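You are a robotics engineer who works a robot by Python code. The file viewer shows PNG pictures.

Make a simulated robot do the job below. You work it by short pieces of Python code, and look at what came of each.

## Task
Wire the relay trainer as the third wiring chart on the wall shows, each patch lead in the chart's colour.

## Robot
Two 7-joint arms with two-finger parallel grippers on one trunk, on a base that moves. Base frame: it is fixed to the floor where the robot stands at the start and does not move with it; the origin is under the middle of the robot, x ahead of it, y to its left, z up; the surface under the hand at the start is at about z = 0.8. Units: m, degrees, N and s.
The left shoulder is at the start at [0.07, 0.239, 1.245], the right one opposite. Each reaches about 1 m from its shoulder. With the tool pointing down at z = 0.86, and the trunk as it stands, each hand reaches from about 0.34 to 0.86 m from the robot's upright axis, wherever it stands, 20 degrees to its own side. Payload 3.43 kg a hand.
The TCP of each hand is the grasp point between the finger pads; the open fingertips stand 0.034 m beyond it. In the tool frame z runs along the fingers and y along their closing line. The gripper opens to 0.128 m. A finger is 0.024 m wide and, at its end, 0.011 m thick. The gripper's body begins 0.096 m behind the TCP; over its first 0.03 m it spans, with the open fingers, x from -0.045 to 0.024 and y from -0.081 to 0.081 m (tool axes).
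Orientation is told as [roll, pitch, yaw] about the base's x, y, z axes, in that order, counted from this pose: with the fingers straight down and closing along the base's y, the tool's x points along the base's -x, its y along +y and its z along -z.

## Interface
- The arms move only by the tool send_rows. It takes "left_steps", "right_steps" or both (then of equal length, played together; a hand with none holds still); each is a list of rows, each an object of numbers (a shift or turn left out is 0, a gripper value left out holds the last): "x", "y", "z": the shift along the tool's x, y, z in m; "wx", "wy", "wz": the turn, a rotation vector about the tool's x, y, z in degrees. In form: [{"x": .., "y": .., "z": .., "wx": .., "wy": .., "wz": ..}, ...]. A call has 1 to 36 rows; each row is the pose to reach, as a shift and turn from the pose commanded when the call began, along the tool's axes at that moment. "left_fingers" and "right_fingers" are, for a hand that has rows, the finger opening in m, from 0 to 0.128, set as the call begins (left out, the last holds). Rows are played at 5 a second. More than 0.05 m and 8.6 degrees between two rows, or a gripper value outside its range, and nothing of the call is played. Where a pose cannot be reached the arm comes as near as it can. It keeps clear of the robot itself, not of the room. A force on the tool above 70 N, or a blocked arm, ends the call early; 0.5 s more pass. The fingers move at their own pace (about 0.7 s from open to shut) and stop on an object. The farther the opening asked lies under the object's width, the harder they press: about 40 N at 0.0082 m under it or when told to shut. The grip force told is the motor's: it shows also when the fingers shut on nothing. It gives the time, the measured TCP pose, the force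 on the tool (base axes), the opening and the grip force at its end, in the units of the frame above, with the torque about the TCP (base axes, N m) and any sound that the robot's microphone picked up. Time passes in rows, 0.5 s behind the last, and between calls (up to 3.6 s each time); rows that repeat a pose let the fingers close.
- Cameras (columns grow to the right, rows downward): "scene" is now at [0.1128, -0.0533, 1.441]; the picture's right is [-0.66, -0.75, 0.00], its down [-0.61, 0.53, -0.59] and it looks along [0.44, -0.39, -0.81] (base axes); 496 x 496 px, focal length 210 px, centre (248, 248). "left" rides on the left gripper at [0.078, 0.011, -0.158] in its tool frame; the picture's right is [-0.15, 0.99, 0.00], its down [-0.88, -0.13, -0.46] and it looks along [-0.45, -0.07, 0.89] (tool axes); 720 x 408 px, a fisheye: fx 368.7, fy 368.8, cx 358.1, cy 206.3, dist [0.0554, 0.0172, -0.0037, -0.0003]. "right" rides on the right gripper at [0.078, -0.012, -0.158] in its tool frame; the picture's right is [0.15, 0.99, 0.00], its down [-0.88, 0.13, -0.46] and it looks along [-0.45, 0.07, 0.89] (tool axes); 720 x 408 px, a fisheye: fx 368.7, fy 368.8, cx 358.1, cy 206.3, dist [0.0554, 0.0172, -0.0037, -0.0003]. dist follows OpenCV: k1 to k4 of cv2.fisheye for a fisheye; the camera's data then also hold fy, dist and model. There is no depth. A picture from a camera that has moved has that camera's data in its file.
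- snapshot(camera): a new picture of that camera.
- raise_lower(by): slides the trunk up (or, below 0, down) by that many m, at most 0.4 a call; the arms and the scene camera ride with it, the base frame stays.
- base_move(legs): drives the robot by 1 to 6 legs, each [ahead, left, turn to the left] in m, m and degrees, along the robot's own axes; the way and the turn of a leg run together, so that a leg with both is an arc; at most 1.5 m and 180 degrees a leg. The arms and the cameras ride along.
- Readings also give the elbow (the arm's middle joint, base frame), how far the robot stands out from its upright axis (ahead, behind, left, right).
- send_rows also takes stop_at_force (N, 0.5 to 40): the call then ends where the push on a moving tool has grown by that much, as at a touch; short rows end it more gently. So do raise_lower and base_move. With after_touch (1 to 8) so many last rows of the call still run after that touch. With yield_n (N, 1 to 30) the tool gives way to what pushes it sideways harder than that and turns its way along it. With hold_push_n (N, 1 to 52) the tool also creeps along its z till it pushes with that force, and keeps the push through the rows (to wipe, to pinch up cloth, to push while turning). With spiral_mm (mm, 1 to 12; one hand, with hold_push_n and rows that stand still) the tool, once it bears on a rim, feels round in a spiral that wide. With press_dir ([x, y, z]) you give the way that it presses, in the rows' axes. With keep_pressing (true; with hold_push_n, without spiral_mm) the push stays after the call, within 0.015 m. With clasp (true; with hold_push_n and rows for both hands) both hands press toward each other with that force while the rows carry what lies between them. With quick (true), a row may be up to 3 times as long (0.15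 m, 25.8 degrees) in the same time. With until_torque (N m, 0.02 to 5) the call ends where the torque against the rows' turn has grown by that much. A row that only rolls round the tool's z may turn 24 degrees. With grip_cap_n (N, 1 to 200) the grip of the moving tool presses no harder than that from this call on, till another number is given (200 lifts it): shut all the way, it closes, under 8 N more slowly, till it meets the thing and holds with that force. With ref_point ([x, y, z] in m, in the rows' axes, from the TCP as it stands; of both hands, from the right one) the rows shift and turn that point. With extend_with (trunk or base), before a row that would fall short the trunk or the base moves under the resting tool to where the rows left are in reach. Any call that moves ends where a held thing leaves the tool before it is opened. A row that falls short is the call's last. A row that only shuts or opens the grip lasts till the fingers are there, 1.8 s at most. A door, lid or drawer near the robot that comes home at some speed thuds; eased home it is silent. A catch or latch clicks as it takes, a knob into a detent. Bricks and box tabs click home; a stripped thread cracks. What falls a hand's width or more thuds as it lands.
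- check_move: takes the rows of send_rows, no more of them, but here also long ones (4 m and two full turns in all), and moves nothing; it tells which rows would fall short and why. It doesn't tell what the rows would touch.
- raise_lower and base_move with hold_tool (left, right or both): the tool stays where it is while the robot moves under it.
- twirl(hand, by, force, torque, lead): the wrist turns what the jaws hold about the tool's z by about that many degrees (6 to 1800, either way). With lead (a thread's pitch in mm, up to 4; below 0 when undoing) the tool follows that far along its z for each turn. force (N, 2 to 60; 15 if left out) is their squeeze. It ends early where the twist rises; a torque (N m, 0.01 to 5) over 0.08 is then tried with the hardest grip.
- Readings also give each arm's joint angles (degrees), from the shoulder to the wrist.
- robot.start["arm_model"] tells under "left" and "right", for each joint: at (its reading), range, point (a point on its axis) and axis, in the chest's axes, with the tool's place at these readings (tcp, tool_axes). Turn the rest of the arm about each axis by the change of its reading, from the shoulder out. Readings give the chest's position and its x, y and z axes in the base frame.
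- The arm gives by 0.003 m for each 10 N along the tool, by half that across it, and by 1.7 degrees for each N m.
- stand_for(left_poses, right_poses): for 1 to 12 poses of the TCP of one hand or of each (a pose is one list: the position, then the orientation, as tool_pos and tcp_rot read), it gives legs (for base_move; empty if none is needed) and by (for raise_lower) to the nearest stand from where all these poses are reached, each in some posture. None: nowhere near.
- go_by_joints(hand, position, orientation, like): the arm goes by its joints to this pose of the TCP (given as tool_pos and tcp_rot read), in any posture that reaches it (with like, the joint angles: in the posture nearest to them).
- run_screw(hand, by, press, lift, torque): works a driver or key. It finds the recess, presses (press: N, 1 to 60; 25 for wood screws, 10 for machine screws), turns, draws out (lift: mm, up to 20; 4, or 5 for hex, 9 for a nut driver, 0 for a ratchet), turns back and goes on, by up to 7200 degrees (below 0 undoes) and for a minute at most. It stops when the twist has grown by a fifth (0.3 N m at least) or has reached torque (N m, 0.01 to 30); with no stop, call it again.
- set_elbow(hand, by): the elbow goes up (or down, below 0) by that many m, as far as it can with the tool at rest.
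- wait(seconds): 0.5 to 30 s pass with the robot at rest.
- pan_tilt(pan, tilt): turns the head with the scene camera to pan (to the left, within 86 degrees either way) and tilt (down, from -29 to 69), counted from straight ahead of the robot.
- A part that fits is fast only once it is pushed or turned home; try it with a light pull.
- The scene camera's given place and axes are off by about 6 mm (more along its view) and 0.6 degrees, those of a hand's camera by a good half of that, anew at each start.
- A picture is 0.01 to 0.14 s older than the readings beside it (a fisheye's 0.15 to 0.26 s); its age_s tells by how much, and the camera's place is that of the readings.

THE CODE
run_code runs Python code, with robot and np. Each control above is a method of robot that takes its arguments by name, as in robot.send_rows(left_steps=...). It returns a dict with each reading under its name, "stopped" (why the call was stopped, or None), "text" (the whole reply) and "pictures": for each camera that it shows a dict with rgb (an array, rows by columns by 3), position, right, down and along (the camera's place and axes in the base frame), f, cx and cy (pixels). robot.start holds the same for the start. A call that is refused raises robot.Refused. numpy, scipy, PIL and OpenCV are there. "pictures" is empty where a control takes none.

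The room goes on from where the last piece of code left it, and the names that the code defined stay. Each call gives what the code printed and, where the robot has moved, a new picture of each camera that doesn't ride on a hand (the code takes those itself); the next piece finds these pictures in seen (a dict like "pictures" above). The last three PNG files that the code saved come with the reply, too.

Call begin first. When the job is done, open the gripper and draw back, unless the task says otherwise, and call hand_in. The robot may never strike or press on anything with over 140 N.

Request:
begin()

```text
The code runs in /workdir/runs/start0.
time_s: 0.0
left_tool_pos: [0.5673, -0.0849, 1.0617]
left_tcp_rot: [0.1, 0.1, 0.0]
left_contact_force: [1.0, 0.1, 0.5]
left_wrist_torque: [-0.01, -0.01, 0.01]
left_opening: 0.1279
left_finger_force: 0.0
left_joint angles: [93.1, 5.4, -85.6, 89.4, -87.0, 94.6, -95.8]
left_elbow: [0.4982, 0.2474, 1.2695]
right_tool_pos: [0.3772, -0.4696, 1.0723]
right_tcp_rot: [0.1, 0.1, 0.0]
right_contact_force: [0.5, -0.8, -0.1]
right_wrist_torque: [0.02, -0.04, 0.0]
right_opening: 0.1281
right_finger_force: 0.0
right_joint angles: [-6.2, 134.8, -17.1, 131.1, 116.6, -45.9, 25.6]
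right_elbow: [0.1319, -0.5504, 1.5357]
trunk travel left (down, up): [-0.725, 0.215]
robot x, y, heading: [0.0042, -0.0001, -0.2]
stands out: [0.614, 0.299, 0.313, 0.637]
chest position: [0.0048, -0.0022, 1.2453]
chest axes: [[1.0, 0.0, -0.0035], [0.0, 1.0, 0.0019], [0.0035, -0.0019, 1.0]]
head pan, tilt: [-41.2, 53.7]
at 0 s; pictures: scene
```

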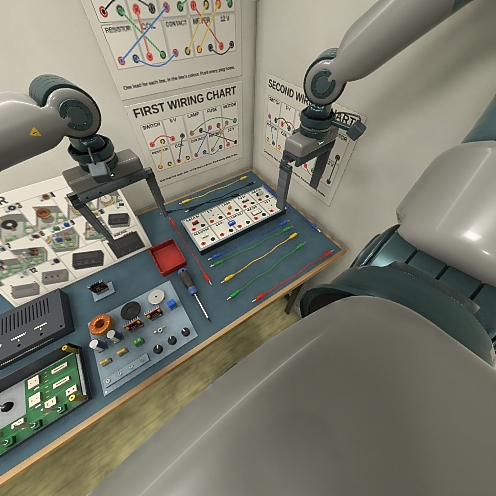

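```python
from PIL import Image
import cv2, json
print(robot.start.keys())
print(robot.start['arm_model'])
def save(p,name,scale=1):
    im=Image.fromarray(p['rgb'])
    if scale!=1: im=im.resize((int(im.width*scale),int(im.height*scale)),Image.LANCZOS)
    im.save(name)
def snap(c):
    r=robot.snapshot(camera=c)
    return r['pictures'][c]
for c in ['scene','left','right']:
    p=snap(c)
    save(p,c+'.png',2)
    print({k:v for k,v in p.items() if k!='rgb'})
```

```text
dict_keys(['stopped', 'text', 'time_s', 'left_tool_pos', 'left_tcp_rot', 'left_contact_force', 'left_wrist_torque', 'left_opening', 'left_finger_force', 'left_joint angles', 'left_elbow', 'right_tool_pos', 'right_tcp_rot', 'right_contact_force', 'right_wrist_torque', 'right_opening', 'right_finger_force', 'right_joint angles', 'right_elbow', 'trunk travel left (down, up)', 'robot x, y, heading', 'stands out', 'chest position', 'chest axes', 'head pan, tilt', 'pictures', 'arm_model'])
{'left': {'at': [93.14, 5.42, -85.64, 89.4, -87.04, 94.62, -95.77], 'range': [[-66.0, 170.0], [-23.0, 147.0], [-147.0, 147.0], [2.0, 144.0], [-164.0, 164.0], [-115.0, 115.0], [-172.0, 172.0]], 'point': [[0.0657, 0.1656, 0.0003], [0.0657, 0.2418, 0.0001], [0.1934, 0.2539, 0.0076], [0.4944, 0.2499, 0.0276], [0.5375, 0.1465, 0.0385], [0.5604, -0.0804, 0.0577], [0.5607, -0.0806, 0.0027]], 'axis': [[0.0, -1.0, 0.0019], [-0.0582, 0.0019, 0.9983], [-0.9939, -0.0945, -0.0577], [0.0652, -0.0775, -0.9949], [-0.0999, 0.9915, -0.0838], [0.9949, 0.1007, 0.0055], [-0.0058, 0.0026, 1.0]], 'slides': [False, False, False, False, False, False, False], 'tcp': [0.5618, -0.0811, -0.1783], 'tool_axes': [[-1.0, -0.0001, -0.0058], [-0.0001, 1.0, -0.0026], [0.0058, -0.0026, -1.0]]}, 'right': {'at': [-6.24, 134.77, -17.11, 131.11, 116.61, -45.85,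 25.63], 'range': [[-66.0, 170.0], [-23.0, 147.0], [-147.0, 147.0], [2.0, 144.0], [-164.0, 164.0], [-115.0, 115.0], [-172.0, 172.0]], 'point': [[0.0657, -0.161, 0.0009], [0.0657, -0.2371, 0.001], [0.0752, -0.3282, 0.0912], [0.1277, -0.5475, 0.2916], [0.2196, -0.536, 0.2275], [0.3685, -0.4652, 0.0688], [0.3688, -0.4653, 0.0138]], 'axis': [[0.0, -1.0, 0.0019], [-0.9945, 0.0002, 0.1052], [0.0741, -0.7086, 0.7017], [0.364, 0.6743, 0.6425], [0.6508, 0.3094, -0.6933], [0.4327, -0.9015, 0.0039], [0.0056, -0.0016, -1.0]], 'slides': [False, False, False, False, False, False, False], 'tcp': [0.3699, -0.4656, -0.1672], 'tool_axes': [[-1.0, -0.0001, -0.0056], [-0.0001, 1.0, -0.0016], [0.0056, -0.0016, -1.0]]}}
{'position': array([ 0.1128, -0.0533,  1.441 ]), 'right': array([-0.6581, -0.7529,  0.0009]), 'down': array([-0.609 ,  0.5316, -0.5887]), 'along': array([ 0.4428, -0.388 , -0.8084]), 'f': 210.4, 'cx': 248.0, 'cy': 248.0, 'age_s': 0.035}
{'position': array([ 0.4909, -0.0717,  1.2192]), 'right': array([1.462e-01, 9.892e-01, 4.000e-04]), 'down': array([ 0.8802, -0.1302,  0.4565]), 'along': array([ 0.4516, -0.0663, -0.8898]), 'f': 368.7, 'cx': 358.1, 'cy': 206.3, 'fy': 368.8, 'dist': array([ 0.0554,  0.0172, -0.0037, -0.0003]), 'model': 'fisheye', 'age_s': 0.252}
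{'position': array([ 0.2997, -0.4818,  1.2312]), 'right': array([-0.1471,  0.9891,  0.002 ]), 'down': array([0.8816, 0.1302, 0.4536]), 'along': array([ 0.4484,  0.0685, -0.8912]), 'f': 368.7, 'cx': 358.1, 'cy': 206.3, 'fy': 368.8, 'dist': array([ 0.0554,  0.0172, -0.0037, -0.0003]), 'model': 'fisheye', 'age_s': 0.231}
at 0 s; pictures: scene.png, left.png, right.png
```

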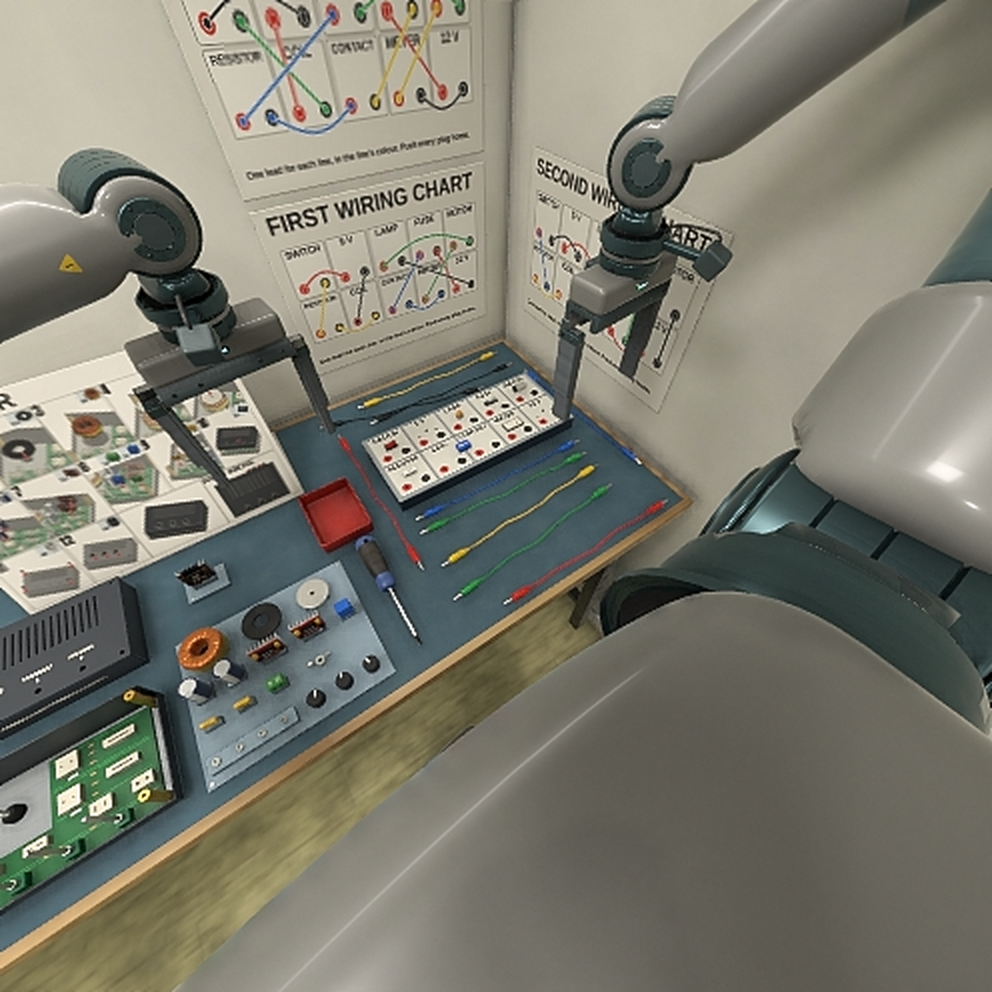

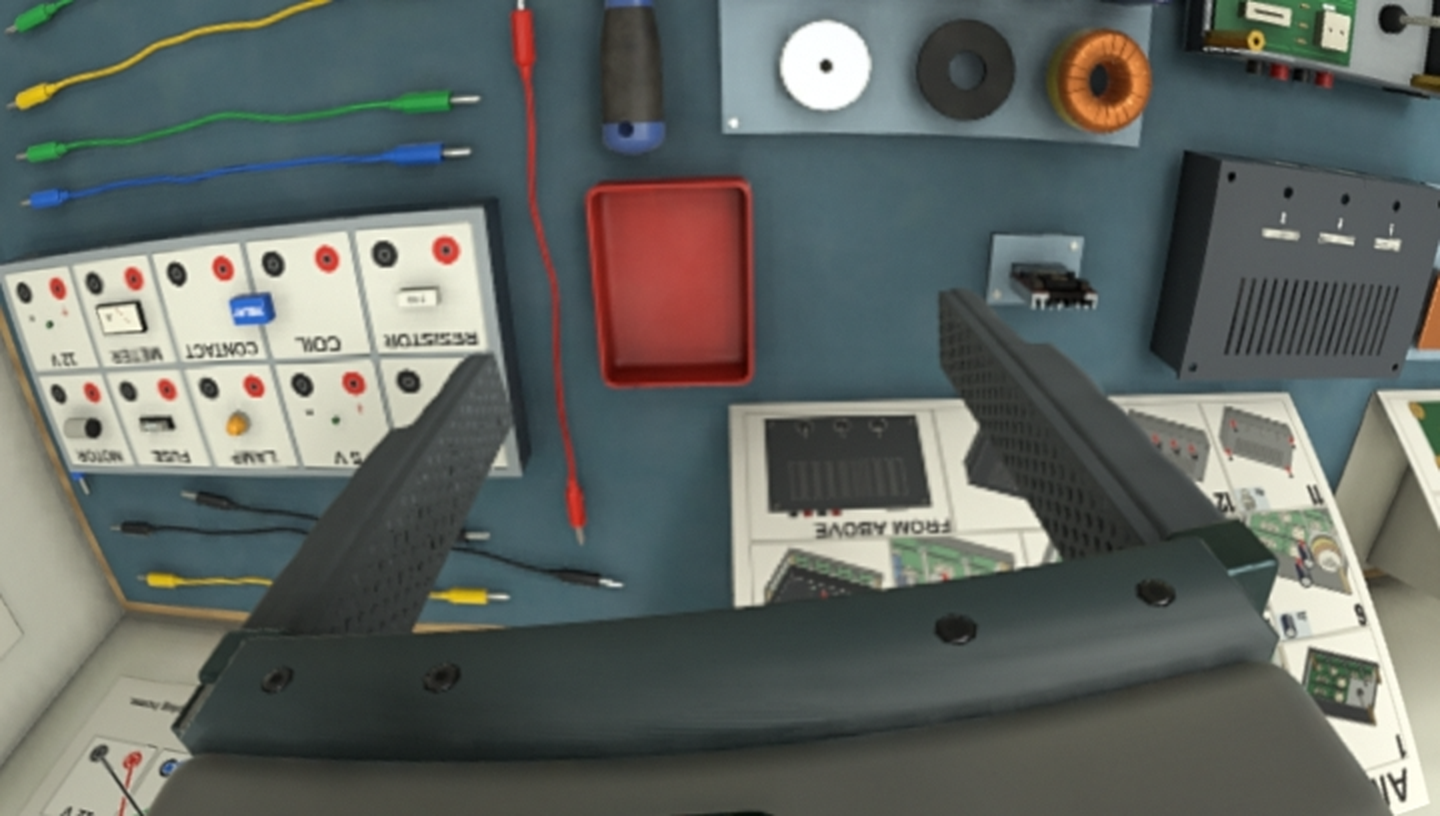

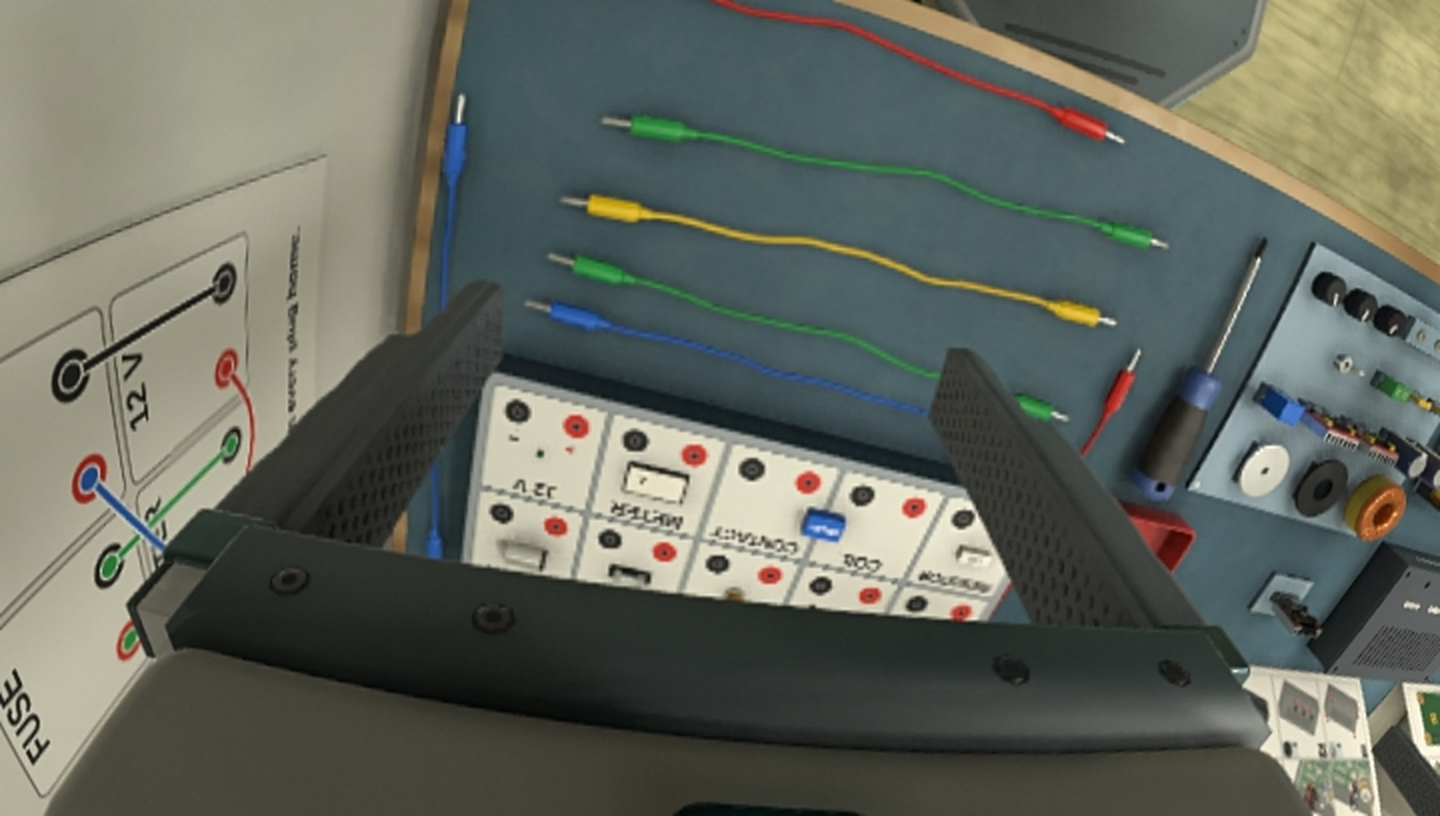

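```python
r=robot.pan_tilt(pan=-25,tilt=15)
print(r['text'])
p=snap('scene'); save(p,'a.png',2)
print({k:v for k,v in p.items() if k!='rgb'})
```

```text
time_s: 1.4
left_tool_pos: [0.567, -0.0848, 1.0617]
left_tcp_rot: [0.1, 0.1, 0.0]
left_contact_force: [-1.1, 0.3, -0.7]
left_wrist_torque: [0.02, -0.03, -0.02]
left_opening: 0.1279
left_finger_force: 0.1
left_joint angles: [93.1, 5.4, -85.6, 89.4, -87.0, 94.7, -95.8]
left_elbow: [0.4982, 0.2474, 1.2695]
right_tool_pos: [0.3769, -0.4694, 1.0721]
right_tcp_rot: [0.2, 0.1, 0.0]
right_contact_force: [-0.5, -0.3, -0.3]
right_wrist_torque: [0.01, 0.02, 0.0]
right_opening: 0.1281
right_finger_force: 0.0
right_joint angles: [-6.2, 134.7, -17.1, 131.1, 116.7, -45.9, 25.6]
right_elbow: [0.1318, -0.5513, 1.5332]
trunk travel left (down, up): [-0.725, 0.215]
robot x, y, heading: [0.0042, -0.0001, -0.2]
stands out: [0.614, 0.299, 0.313, 0.638]
chest position: [0.0048, -0.0022, 1.2453]
chest axes: [[1.0, 0.0, -0.0035], [0.0, 1.0, 0.0019], [0.0035, -0.0019, 1.0]]
head pan, tilt: [-24.9, 14.9]
{'position': array([ 0.145 , -0.0446,  1.5029]), 'right': array([-4.217e-01, -9.067e-01, -2.000e-04]), 'down': array([-0.2372,  0.1105, -0.9652]), 'along': array([ 0.8752, -0.4069, -0.2617]), 'f': 210.4, 'cx': 248.0, 'cy': 248.0, 'age_s': 0.051}
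at 1 s; pictures: scene, a.png
```

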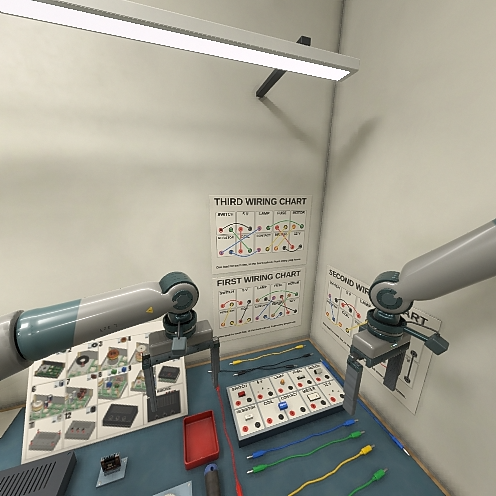

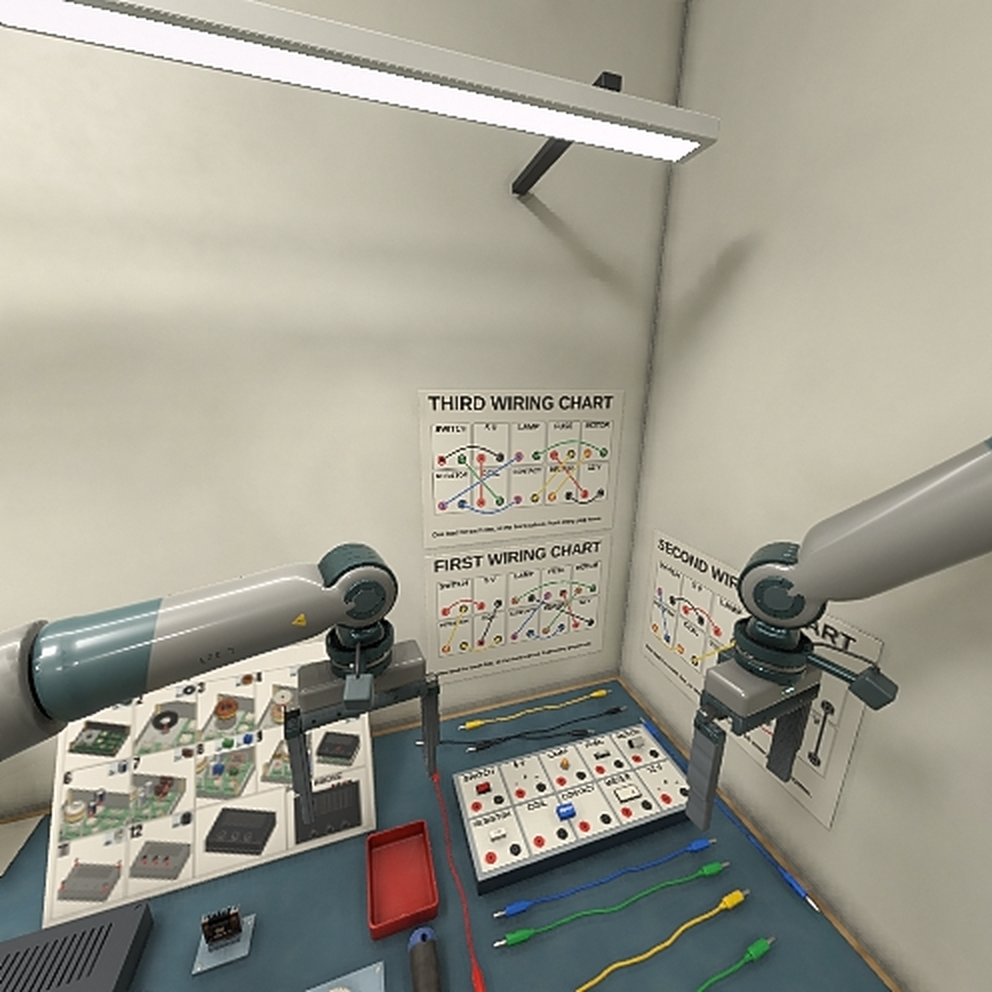

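```python
from scipy.spatial.transform import Rotation as Rot
np.set_printoptions(precision=4,suppress=True,linewidth=150)
R0=np.diag([-1.,1,-1])
def rpy2R(a): return Rot.from_euler('xyz',a,degrees=True).as_matrix()@R0
def R2rpy(R): return Rot.from_matrix(R@R0.T).as_euler('xyz',degrees=True)
def ray(p,u,v):
    if p.get('model')=='fisheye':
        a=(u-p['cx'])/p['f']; b=(v-p['cy'])/p['fy']; td=np.hypot(a,b); k=p['dist']; t=td
        for i in range(20):
            t=td/(1+k[0]*t**2+k[1]*t**4+k[2]*t**6+k[3]*t**8)
        s=np.sin(t)/max(td,1e-9); d=np.array([a*s,b*s,np.cos(t)])
    else:
        d=np.array([(u-p['cx'])/p['f'],(v-p['cy'])/p['f'],1.])
    w=d[0]*np.array(p['right'])+d[1]*np.array(p['down'])+d[2]*np.array(p['along'])
    return w/np.linalg.norm(w)
def proj(p,X):
    X=np.asarray(X,float); d=X-np.array(p['position'])
    x=d@np.array(p['right']); y=d@np.array(p['down']); z=d@np.array(p['along'])
    if p.get('model')=='fisheye':
        r=np.hypot(x,y); t=np.arctan2(r,z); k=p['dist']
        td=t*(1+k[0]*t**2+k[1]*t**4+k[2]*t**6+k[3]*t**8); s=td/np.maximum(r,1e-12)
        return np.stack([p['cx']+p['f']*x*s,p['cy']+p['fy']*y*s],-1)
    return np.stack([p['cx']+p['f']*x/z,p['cy']+p['f']*y/z],-1)
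def onz(p,u,v,z):
    d=ray(p,u,v); o=np.array(p['position']); return o+d*(z-o[2])/d[2]
def onplane(p,u,v,ax,c):
    d=ray(p,u,v); o=np.array(p['position']); return o+d*(c-o[ax])/d[ax]
def ortho(p,x0,x1,y0,y1,z,res=0.0005):
    # picture: up=+x, right=-y
    xs=np.arange(x1,x0,-res); ys=np.arange(y1,y0,-res)
    Y,X=np.meshgrid(ys,xs); P=np.stack([X,Y,np.full_like(X,z)],-1)
    uv=proj(p,P).astype(np.float32)
    return cv2.remap(p['rgb'],uv[...,0],uv[...,1],cv2.INTER_CUBIC)
def grid(im,x0,x1,y0,y1,res,step=0.05):
    im=im.copy()
    for x in np.arange(np.ceil(x0/step)*step,x1,step):
        v=int(round((x1-x)/res)); cv2.line(im,(0,v),(12,v),(255,255,0),1); cv2.putText(im,'%.2f'%x,(14,v+4),0,0.4,(255,255,0),1)
    for y in np.arange(np.ceil(y0/step)*step,y1,step):
        u=int(round((y1-y)/res)); cv2.line(im,(u,0),(u,12),(255,255,0),1); cv2.putText(im,'%.2f'%y,(u-18,26),0,0.4,(255,255,0),1)
    return im
ps=p
print('corner',onz(ps,309,340,0.8), onz(ps,447,494,0.8), onz(ps,195,365,0.8))
pl=snap('left'); pr=snap('right')
b=(0.2,0.9,-0.7,0.0)
Image.fromarray(grid(ortho(pl,*b,0.8,0.0007),*b,0.0007)).save('a.png')
Image.fromarray(grid(ortho(pr,*b,0.8,0.0007),*b,0.0007)).save('b.png')
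for uv in [(210,195),(312,195),(212,273),(308,265)]: print(onplane(ps,*uv,0,0.82))
Image.fromarray(ps['rgb'][190:280,200:320]).resize((1200,900),Image.BICUBIC).save('c.png')
```

```text
corner [ 0.8124 -0.6834  0.8   ] [ 0.2456 -0.6185  0.8   ] [ 0.8929 -0.1477  0.8   ]
[ 0.82   -0.2255  1.4905]
[ 0.82   -0.6392  1.4873]
[ 0.82   -0.2198  1.2265]
[ 0.82   -0.6469  1.1912]
at 1 s; pictures: a.png, b.png, c.png
```

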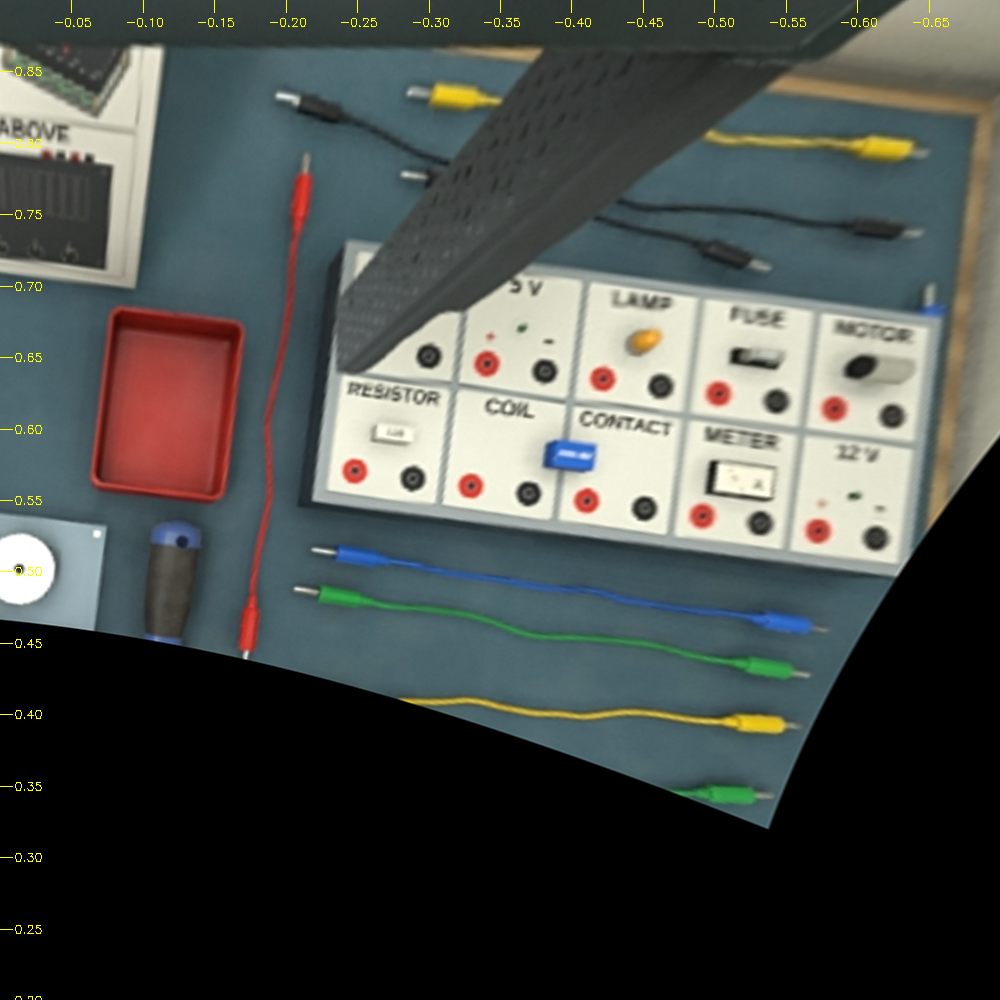

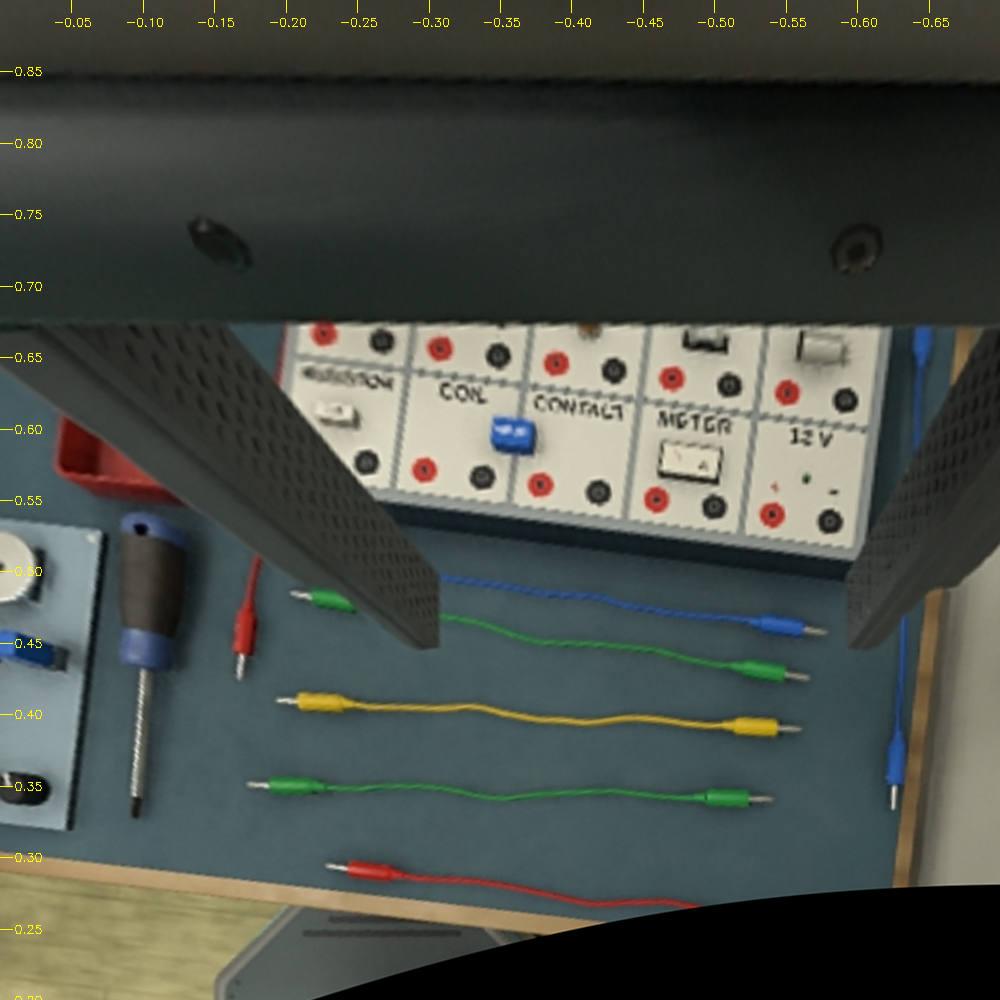

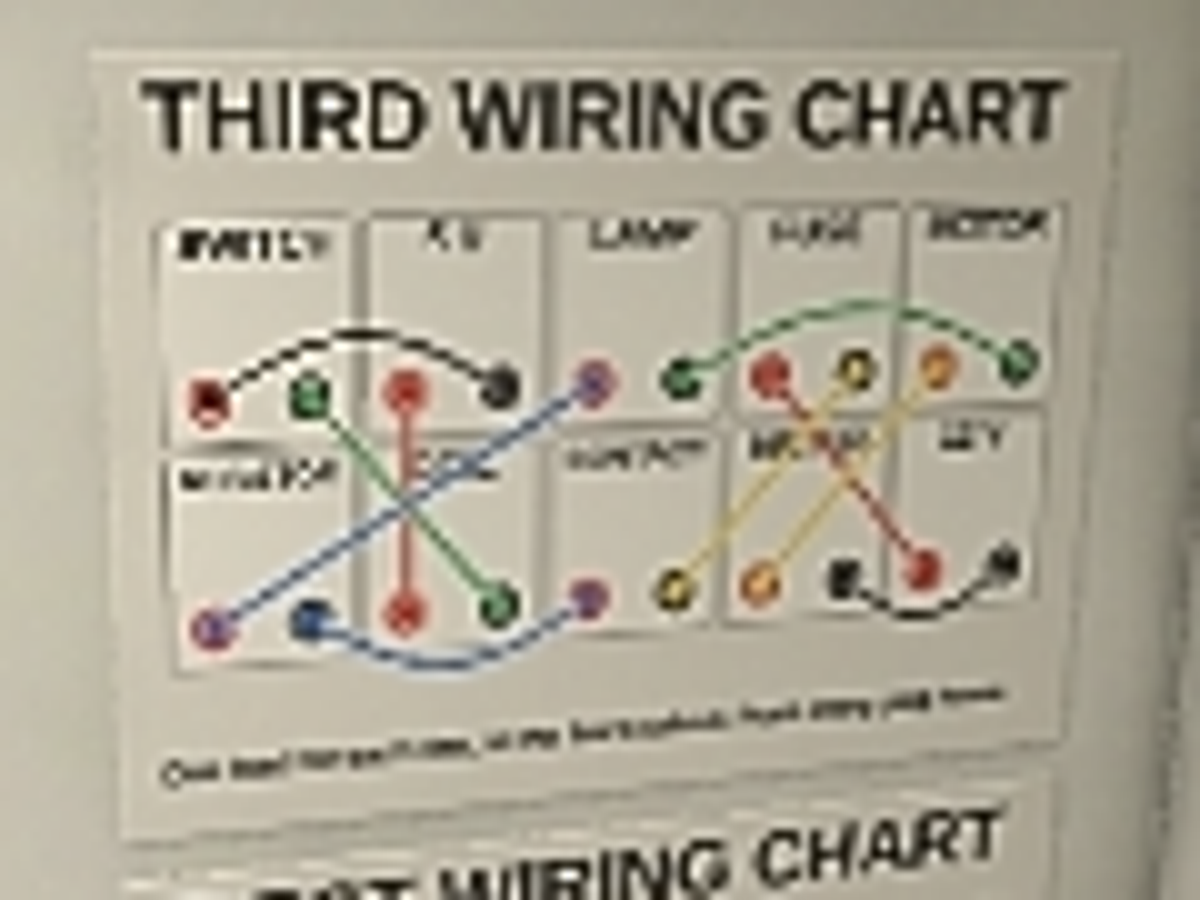

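```python
import time
AM=robot.start['arm_model']
ST=dict(r)
def upd(r):
    global ST
    ST={k:v for k,v in r.items() if k!='pictures'}; return r
def chestT():
    A=np.array(ST['chest axes']).T
    U,_,Vt=np.linalg.svd(A); return U@Vt,np.array(ST['chest position'])
def fk(h,q,ch=None):
    m=AM[h]; R=np.eye(3); t=np.zeros(3); pts=[]; axs=[]
    for i in range(7):
        p=np.array(m['point'][i]); a=np.array(m['axis'][i]); a=a/np.linalg.norm(a)
        pts.append(R@p+t); axs.append(R@a)
        Ri=cv2.Rodrigues(a*np.radians(q[i]-m['at'][i]))[0]
        t=R@(p-Ri@p)+t; R=R@Ri
    Rc,pc=ch if ch is not None else chestT()
    return Rc@(R@np.array(m['tcp'])+t)+pc, Rc@R@np.array(m['tool_axes']).T, np.array(pts)@Rc.T+pc, np.array(axs)@Rc.T
for h in ['left','right']:
    P,R,pts,axs=fk(h,ST[h+'_joint angles']); print(P,R2rpy(R),ST[h+'_tool_pos']); print(pts)
def tri(obs):
    A=np.zeros((3,3)); b=np.zeros(3)
    for p,u,v in obs:
        d=ray(p,u,v); M=np.eye(3)-np.outer(d,d); A+=M; b+=M@np.array(p['position'])
    X=np.linalg.solve(A,b)
    return X,[np.round(proj(p,X)-[u,v],1) for p,u,v in obs]
# second chart's corner (side wall), lower right corner
print('side chart LR',tri([(ps,415,413.5),(pr,163.5,77.5)]))
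print('12V black on chart',tri([(ps,408.5,380),(pr,112,141),(pl,49.5,376)]))
print('B9',tri([(pl,12,146),(pr,258,205.5)]))
print('B2',tri([(pl,163.5,129.5),(pr,457,254)]))
print('blue pin',tri([(pl,12,101),(pr,262.5,151.5)]))
print('green pin',tri([(pl,239.5,49.5),(pr,534,209)]))
Image.fromarray(ps['rgb'][300:496,180:496]).resize((1264,784),Image.BICUBIC).save('c.png')
```

```text
[ 0.5655 -0.083   1.0648] [-0.0032 -0.0478 -0.0496] [0.567, -0.0848, 1.0617]
[[ 0.0705  0.1634  1.2457]
 [ 0.0705  0.2396  1.2456]
 [ 0.1982  0.2516  1.2526]
 [ 0.4993  0.2475  1.2714]
 [ 0.5424  0.1441  1.282 ]
 [ 0.5653 -0.0829  1.3008]
 [ 0.5653 -0.0829  1.2458]]
[ 0.374  -0.4672  1.0759] [ 0.1206 -0.1011 -0.0341] [0.3769, -0.4694, 1.0721]
[[ 0.0705 -0.1632  1.2457]
 [ 0.0705 -0.2393  1.2456]
 [ 0.0802 -0.3307  1.3355]
 [ 0.1333 -0.5506  1.5351]
 [ 0.225  -0.5389  1.4708]
 [ 0.3735 -0.4677  1.3119]
 [ 0.3736 -0.4676  1.2569]]
side chart LR (array([ 0.356 , -0.6583,  0.8995]), [array([-0.9, -0.5]), array([-0.6, -2. ])])
12V black on chart (array([ 0.3895, -0.3655,  1.1956]), [array([-67.5, -31.4]), array([562.7, 309.7]), array([-367.1, -305.7])])
B9 (array([ 0.5201, -0.5747,  0.8273]), [array([ 0.2, -0.5]), array([-0.3,  0.5])])
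B2 (array([ 0.5539, -0.3088,  0.83  ]), [array([ 0.3, -1.1]), array([-0.5,  0.8])])
blue pin (array([ 0.4596, -0.5786,  0.7948]), [array([ 0.1, -0.2]), array([-0.1,  0.2])])
green pin (array([ 0.486 , -0.2038,  0.8007]), [array([ 0.5, -2. ]), array([-1. ,  1.3])])
at 1 s; pictures: c.png
```

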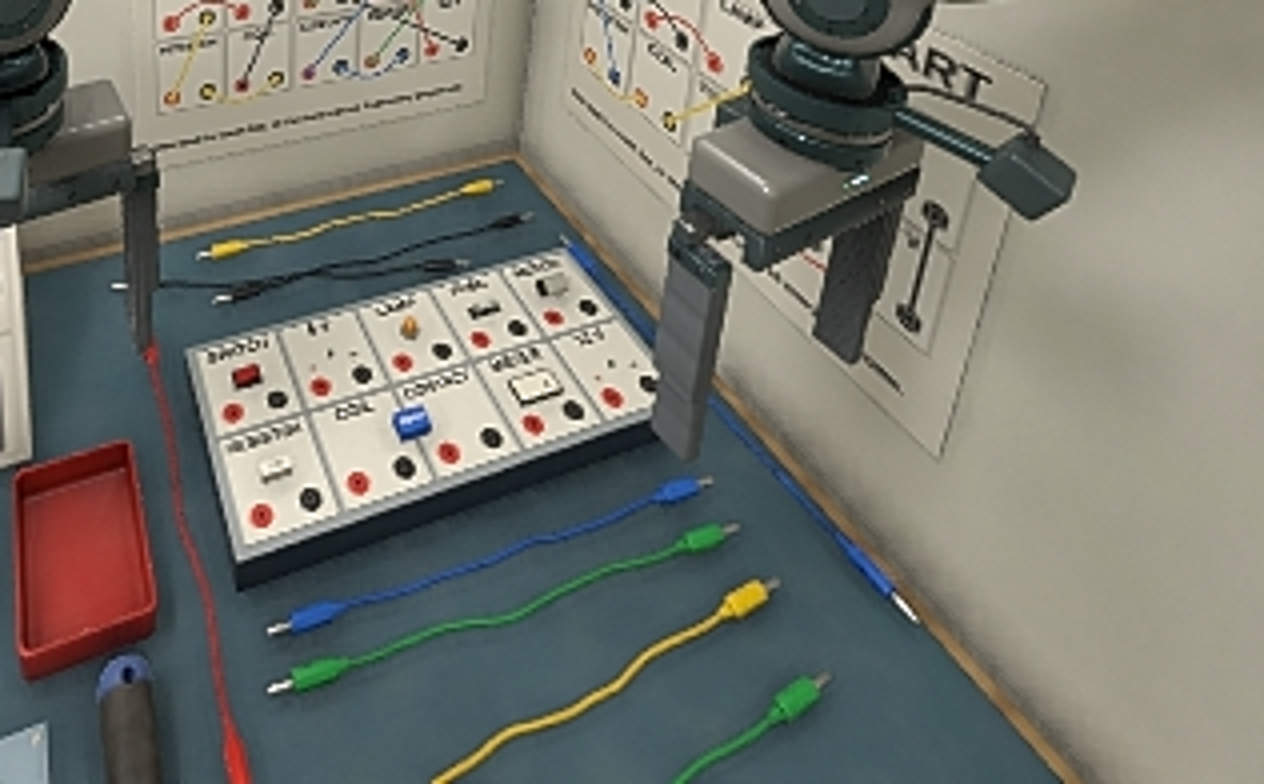

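```python
ims=[]
for pan,tilt in [(80,50),(-80,20),(20,45)]:
    upd(robot.pan_tilt(pan=pan,tilt=tilt)); ims.append(snap('scene')['rgb'])
Image.fromarray(np.hstack(ims)).save('a.png')
```

```text
at 9 s; pictures: scene, a.png
```

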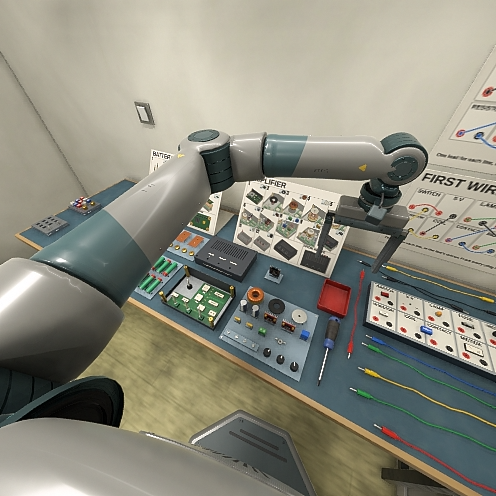

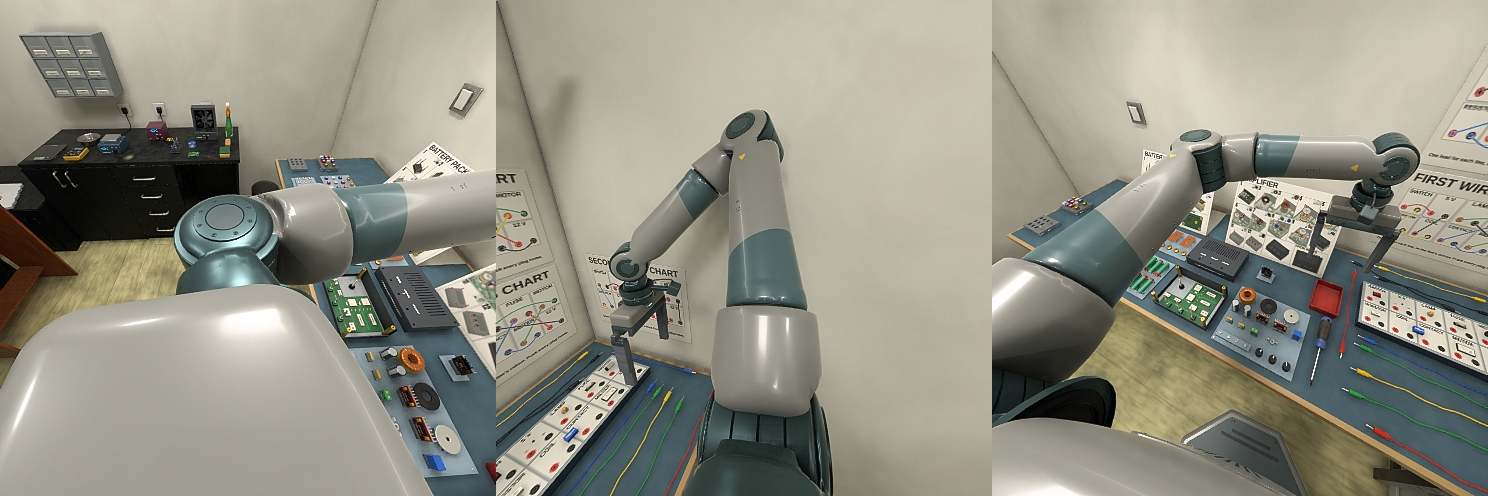

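```python
PSI=np.radians(-7.2)
U=np.array([np.cos(PSI),np.sin(PSI),0]); V=np.array([-np.sin(PSI),np.cos(PSI),0]); Z=np.array([0,0,1.])
def W(u,v,z): return u*U+v*V+z*Z
def T(P): P=np.asarray(P); return np.stack([P@U,P@V,P@Z],-1)
def unit(a): a=np.asarray(a,float); return a/np.linalg.norm(a)
def Rzx(z,x):
    z=unit(z); x=unit(x-z*(x@z)); return np.column_stack([x,np.cross(z,x),z])
def Rpick(a,th=45):
    t=np.radians(th); return Rzx(-Z*np.cos(t)+a*np.sin(t), Z*np.sin(t)+a*np.cos(t))
def Rins(b,th=45):  # b: horizontal direction in which the tool points
    t=np.radians(th); return Rzx(b*np.cos(t)-Z*np.sin(t), -b*np.sin(t)-Z*np.cos(t))
def ik(h,P,R,q0,ch=None,it=60,center=0.0):
    q=np.array(q0,float); lo,hi=np.array(AM[h]['range']).T
    for i in range(it):
        p,r,pts,ax=fk(h,q,ch)
        e=np.r_[P-p,0.3*Rot.from_matrix(R@r.T).as_rotvec()]
        J=np.vstack([np.cross(ax,p-pts).T,0.3*ax.T])
        Ji=J.T@np.linalg.inv(J@J.T+1e-4*np.eye(6))
        dq=Ji@e
        if center and i<it-8:
            s=(q-(lo+hi)/2)/((hi-lo)/2); dq+=(np.eye(7)-Ji@J)@(-center*s**5)
        m=np.abs(dq).max()
        if m>0.3: dq*=0.3/m
        q=np.clip(q+np.degrees(dq),lo,hi)
        if not center and np.linalg.norm(e)<1e-4: break
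    return q,np.linalg.norm(e),np.minimum(q-lo,hi-q).min()
def dirn(deg): return U*np.cos(np.radians(deg))+V*np.sin(np.radians(deg))
poses={}
for u in (0.588,0.67):
    for v in (-0.16,-0.505): poses['ins%.2f,%.2f'%(u,v)]=(W(u,v,0.85),Rins(U))
for u in (0.33,0.53,0.85):
    poses['L%.2f'%u]=(W(u,-0.18,0.805),Rpick(V)); poses['R%.2f'%u]=(W(u,-0.5,0.805),Rpick(-V))
poses['near']=(W(0.45,-0.3,0.805),Rpick(-U)); poses['far']=(W(0.78,-0.11,0.805),Rpick(U))
Rc=Rot.from_euler('z',PSI).as_matrix()
q0=ST['right_joint angles']
for zc in (1.245,1.4):
  print('chest',zc)
  ch=(Rc,W(0,0.12,zc))
  for k,(P,R) in poses.items():
    best=None
    for seed in ([20,70,-50,100,60,60,0],[20,70,-50,100,-100,-60,0],q0,[40,40,-30,90,0,-30,90],[40,40,-30,90,0,-30,-90]):
        q,e,m=ik('right',P-0.025*R[:,2],R,seed,ch,center=0.5)
        if e<1e-3 and (best is None or m>best[1]): best=(q,m)
    print(k,None if best is None else (np.round(best[0]),round(best[1]),T(fk('right',best[0],ch)[2][3]).round(2)))
```

```text
chest 1.245
ins0.59,-0.16 (array([ 10.,  34., -21., 128.,  13., -83.,  36.]), 16, array([ 0.16, -0.35,  0.9 ]))
ins0.59,-0.51 (array([ -4.,  49.,  18.,  98.,  54., -60.,  -7.]), 46, array([ 0.08, -0.45,  0.97]))
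ins0.67,-0.16 (array([ 20.,  31., -23., 115.,  15., -79.,  32.]), 29, array([ 0.22, -0.32,  0.9 ]))
ins0.67,-0.51 (array([ 23.,  70., -34.,  85.,  64., -35.,  12.]), 59, array([ 0.15, -0.51,  1.11]))
L0.33 (array([ -9.,  78., -28., 120., 108., -46., 100.]), 24, array([ 0.08, -0.53,  1.14]))
R0.33 (array([  39.,   79.,  -82.,  125.,   30., -100.,  -32.]), 15, array([ 0.14, -0.53,  1.16]))
L0.53 (array([ 46.,  63., -69.,  91., -62.,  58., -83.]), 53, array([ 0.23, -0.48,  1.1 ]))
R0.53 (array([ 64.,  61., -94.,  96.,  40., -95., -45.]), 20, array([ 0.27, -0.48,  1.14]))
L0.85 None
R0.85 None
near (array([  74.,   48., -105.,   75.,  107., -102.,   26.]), 13, array([ 0.36, -0.41,  1.15]))
far (array([  62.,   38.,  -86.,   91.,   23.,  -56., -107.]), 53, array([ 0.38, -0.36,  1.08]))
chest 1.4
ins0.59,-0.16 (array([ -2.,  22., -15., 110.,   4., -59.,  24.]), 34, array([ 0.09, -0.27,  1.  ]))
ins0.59,-0.51 (array([ 18.,  70., -55.,  80.,  40., -10.,  39.]), 64, array([ 0.14, -0.51,  1.24]))
ins0.67,-0.16 (array([ 13.,  28., -28.,  97.,   7., -56.,  34.]), 47, array([ 0.18, -0.3 ,  1.03]))
ins0.67,-0.51 (array([ 31.,  61., -59.,  66.,  71., -14.,   5.]), 64, array([ 0.2 , -0.48,  1.21]))
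L0.33 (array([-10.,  57., -28., 100.,  99., -55.,  88.]), 44, array([ 0.05, -0.47,  1.16]))
R0.33 (array([ 24.,  66., -79., 104.,  20., -89., -29.]), 26, array([ 0.16, -0.5 ,  1.22]))
L0.53 (array([  34.,   50.,  -64.,   70.,  -64.,   58., -100.]), 57, array([ 0.25, -0.43,  1.16]))
R0.53 (array([ 44.,  50., -82.,  74.,  29., -84., -47.]), 31, array([ 0.28, -0.42,  1.19]))
L0.85 None
R0.85 None
near (array([ 56.,  36., -95.,  48.,  96., -97.,  13.]), 18, array([ 0.37, -0.34,  1.19]))
far (array([  50.,   29.,  -86.,   69.,   11.,  -40., -102.]), 52, array([ 0.37, -0.3 ,  1.15]))
at 9 s; pictures: none, as the robot has not moved
```

```python
r=upd(robot.base_move(legs=[[0,0.11,0],[0,0,-7]]))
print(r['text'])
upd(robot.pan_tilt(pan=-33,tilt=42))
```

```text
time_s: 10.9
left_tool_pos: [0.553, -0.0447, 1.0628]
left_tcp_rot: [0.2, 0.1, -7.1]
left_contact_force: [-1.1, 0.0, -0.1]
left_wrist_torque: [0.02, -0.02, -0.01]
left_opening: 0.1279
left_finger_force: 0.0
left_joint angles: [93.1, 5.3, -85.7, 89.3, -87.0, 94.7, -95.8]
left_elbow: [0.5234, 0.2937, 1.2694]
right_tool_pos: [0.3158, -0.402, 1.0723]
right_tcp_rot: [0.3, 0.1, -7.2]
right_contact_force: [-0.2, -0.2, -0.4]
right_wrist_torque: [-0.02, 0.03, -0.01]
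right_opening: 0.1281
right_finger_force: 0.1
right_joint angles: [-6.2, 134.7, -17.1, 131.1, 116.7, -45.9, 25.6]
right_elbow: [0.0665, -0.4518, 1.5353]
trunk travel left (down, up): [-0.725, 0.215]
robot x, y, heading: [-0.0015, 0.1117, -7.4]
stands out: [0.614, 0.299, 0.312, 0.638]
chest position: [0.0035, 0.109, 1.2443]
chest axes: [[0.9923, -0.1242, -0.0031], [0.1242, 0.9923, 0.0021], [0.0028, -0.0025, 1.0]]
head pan, tilt: [20.1, 45.0]
at 13 s; pictures: scene
```

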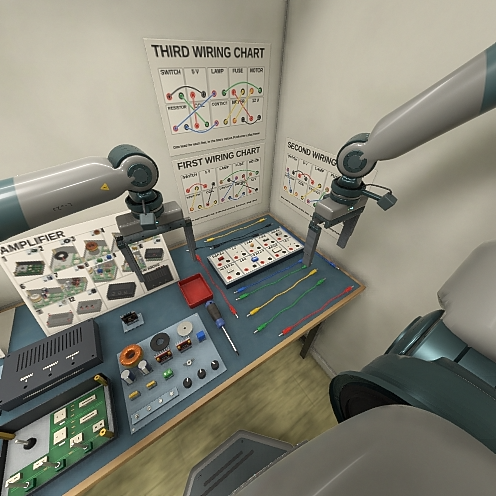

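```python
from scipy.spatial.transform import Slerp
def pose(h): return np.array(ST[h+'_tool_pos']),rpy2R(ST[h+'_tcp_rot'])
def mkrows(h,wps,ds=0.035,da=7.0,ref=np.zeros(3),hold=0,ease=True):
    P0,Ra=pose(h); cur=(P0,Ra); out=[]
    for (P,R) in wps:
        a=cur[0]+cur[1]@ref; b=P+R@ref
        rv=Rot.from_matrix(cur[1].T@R).as_rotvec()
        L=max(np.linalg.norm(b-a)+np.linalg.norm(rv)*np.linalg.norm(ref),np.linalg.norm(P-cur[0]))
        n=max(1,int(np.ceil(max(L/ds,np.degrees(np.linalg.norm(rv))/da))))
        for i in range(1,n+1):
            s=i/n; Ri=cur[1]@Rot.from_rotvec(rv*s).as_matrix(); out.append((a+(b-a)*s-Ri@ref,Ri))
        cur=(P,R)
    out+= [out[-1]]*hold
    return out
def torows(base,ps):
    P0,Ra=base; rows=[]
    for P,R in ps:
        d=Ra.T@(P-P0); w=np.degrees(Rot.from_matrix(Ra.T@R).as_rotvec())
        rows.append(dict(x=float(d[0]),y=float(d[1]),z=float(d[2]),wx=float(w[0]),wy=float(w[1]),wz=float(w[2])))
    return rows
def brief(h='right'):
    P,R=pose(h)
    print(h,'tcp',T(P),'z',T(R[:,2]).round(2),'x',T(R[:,0]).round(2),'F',ST[h+'_contact_force'],'op',ST[h+'_opening'],ST[h+'_finger_force'],'q',np.round(ST[h+'_joint angles']).astype(int),'elb',T(ST[h+'_elbow']).round(2),'stop',ST['stopped'])
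LASTP={}
def move(h,wps,fingers=None,ds=0.035,da=7.0,ref=np.zeros(3),hold=0,chunk=20,quiet=False,**kw):
    if isinstance(wps,tuple): wps=[wps]
    ps=mkrows(h,wps,ds,da,ref,hold); base=pose(h)
    while ps:
        part,ps=ps[:chunk],ps[chunk:]
        a={h+'_steps':torows(base,part)}
        if fingers is not None: a[h+'_fingers']=fingers
        r=upd(robot.send_rows(**a,**kw)); LASTP.update(r['pictures'])
        base=part[-1]
        err=np.linalg.norm(pose(h)[0]-base[0]); ea=np.degrees(Rot.from_matrix(pose(h)[1].T@base[1]).magnitude())
        extra=[l for l in r['text'].split('\n') if l and l.split(':')[0] not in KEYS]
        if extra: print('  >>',extra)
        if r['stopped'] or err>0.012 or ea>4:
            print('  !! stopped',r['stopped'],'err',round(err,4),round(ea,1)); brief(h); return False
    if not quiet: brief(h)
    return True
KEYS=set(robot.start.keys())
def check(h,wps,**kw):
    if isinstance(wps,tuple): wps=[wps]
    ps=mkrows(h,wps,**kw)
    k=int(np.ceil(len(ps)/36)); ps=ps[::-1][::k][::-1]
    return robot.check_move(**{h+'_steps':torows(pose(h),ps)})['text']
def Rdown(yaw=0): return Rzx(-Z,-dirn(yaw))
tl=(W(0.50,0.17,1.12),Rdown(0))
print(check('left',tl))
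move('left',tl)
t=(W(0.56,-0.34,1.02),Rdown(0))
print(check('right',t))
move('right',t)
print(LASTP.keys())
CAL=[]
def calsnap(h='right'):
    p=snap(h); p['tool']=pose(h); p['hand']=h; return p
p=calsnap(); CAL.append(p); save(p,'a.png',2)
```

```text
every row is in reach
  >> ["left joints allow a turn about the tool's z of: [80.0, -270.0]"]
left tcp [0.498  0.1705 1.1219] z [-0.  0. -1.] x [-1. -0.  0.] F [0.1, 0.0, -0.9] op 0.1279 0.1 q [ 97  25 -80 112 -79  99 -91] elb [0.45 0.5  1.3 ] stop None
every row is in reach
  >> ["right joints allow a turn about the tool's z of: [160.0, -200.0]"]
right tcp [ 0.5611 -0.3386  1.0205] z [-0.  0. -1.] x [-1. -0.  0.] F [0.9, 0.3, 0.2] op 0.1281 0.0 q [-43 136  15 101 122 -52  23] elb [ 0.29 -0.42  1.46] stop None
dict_keys([])
at 17 s; pictures: scene, a.png
```

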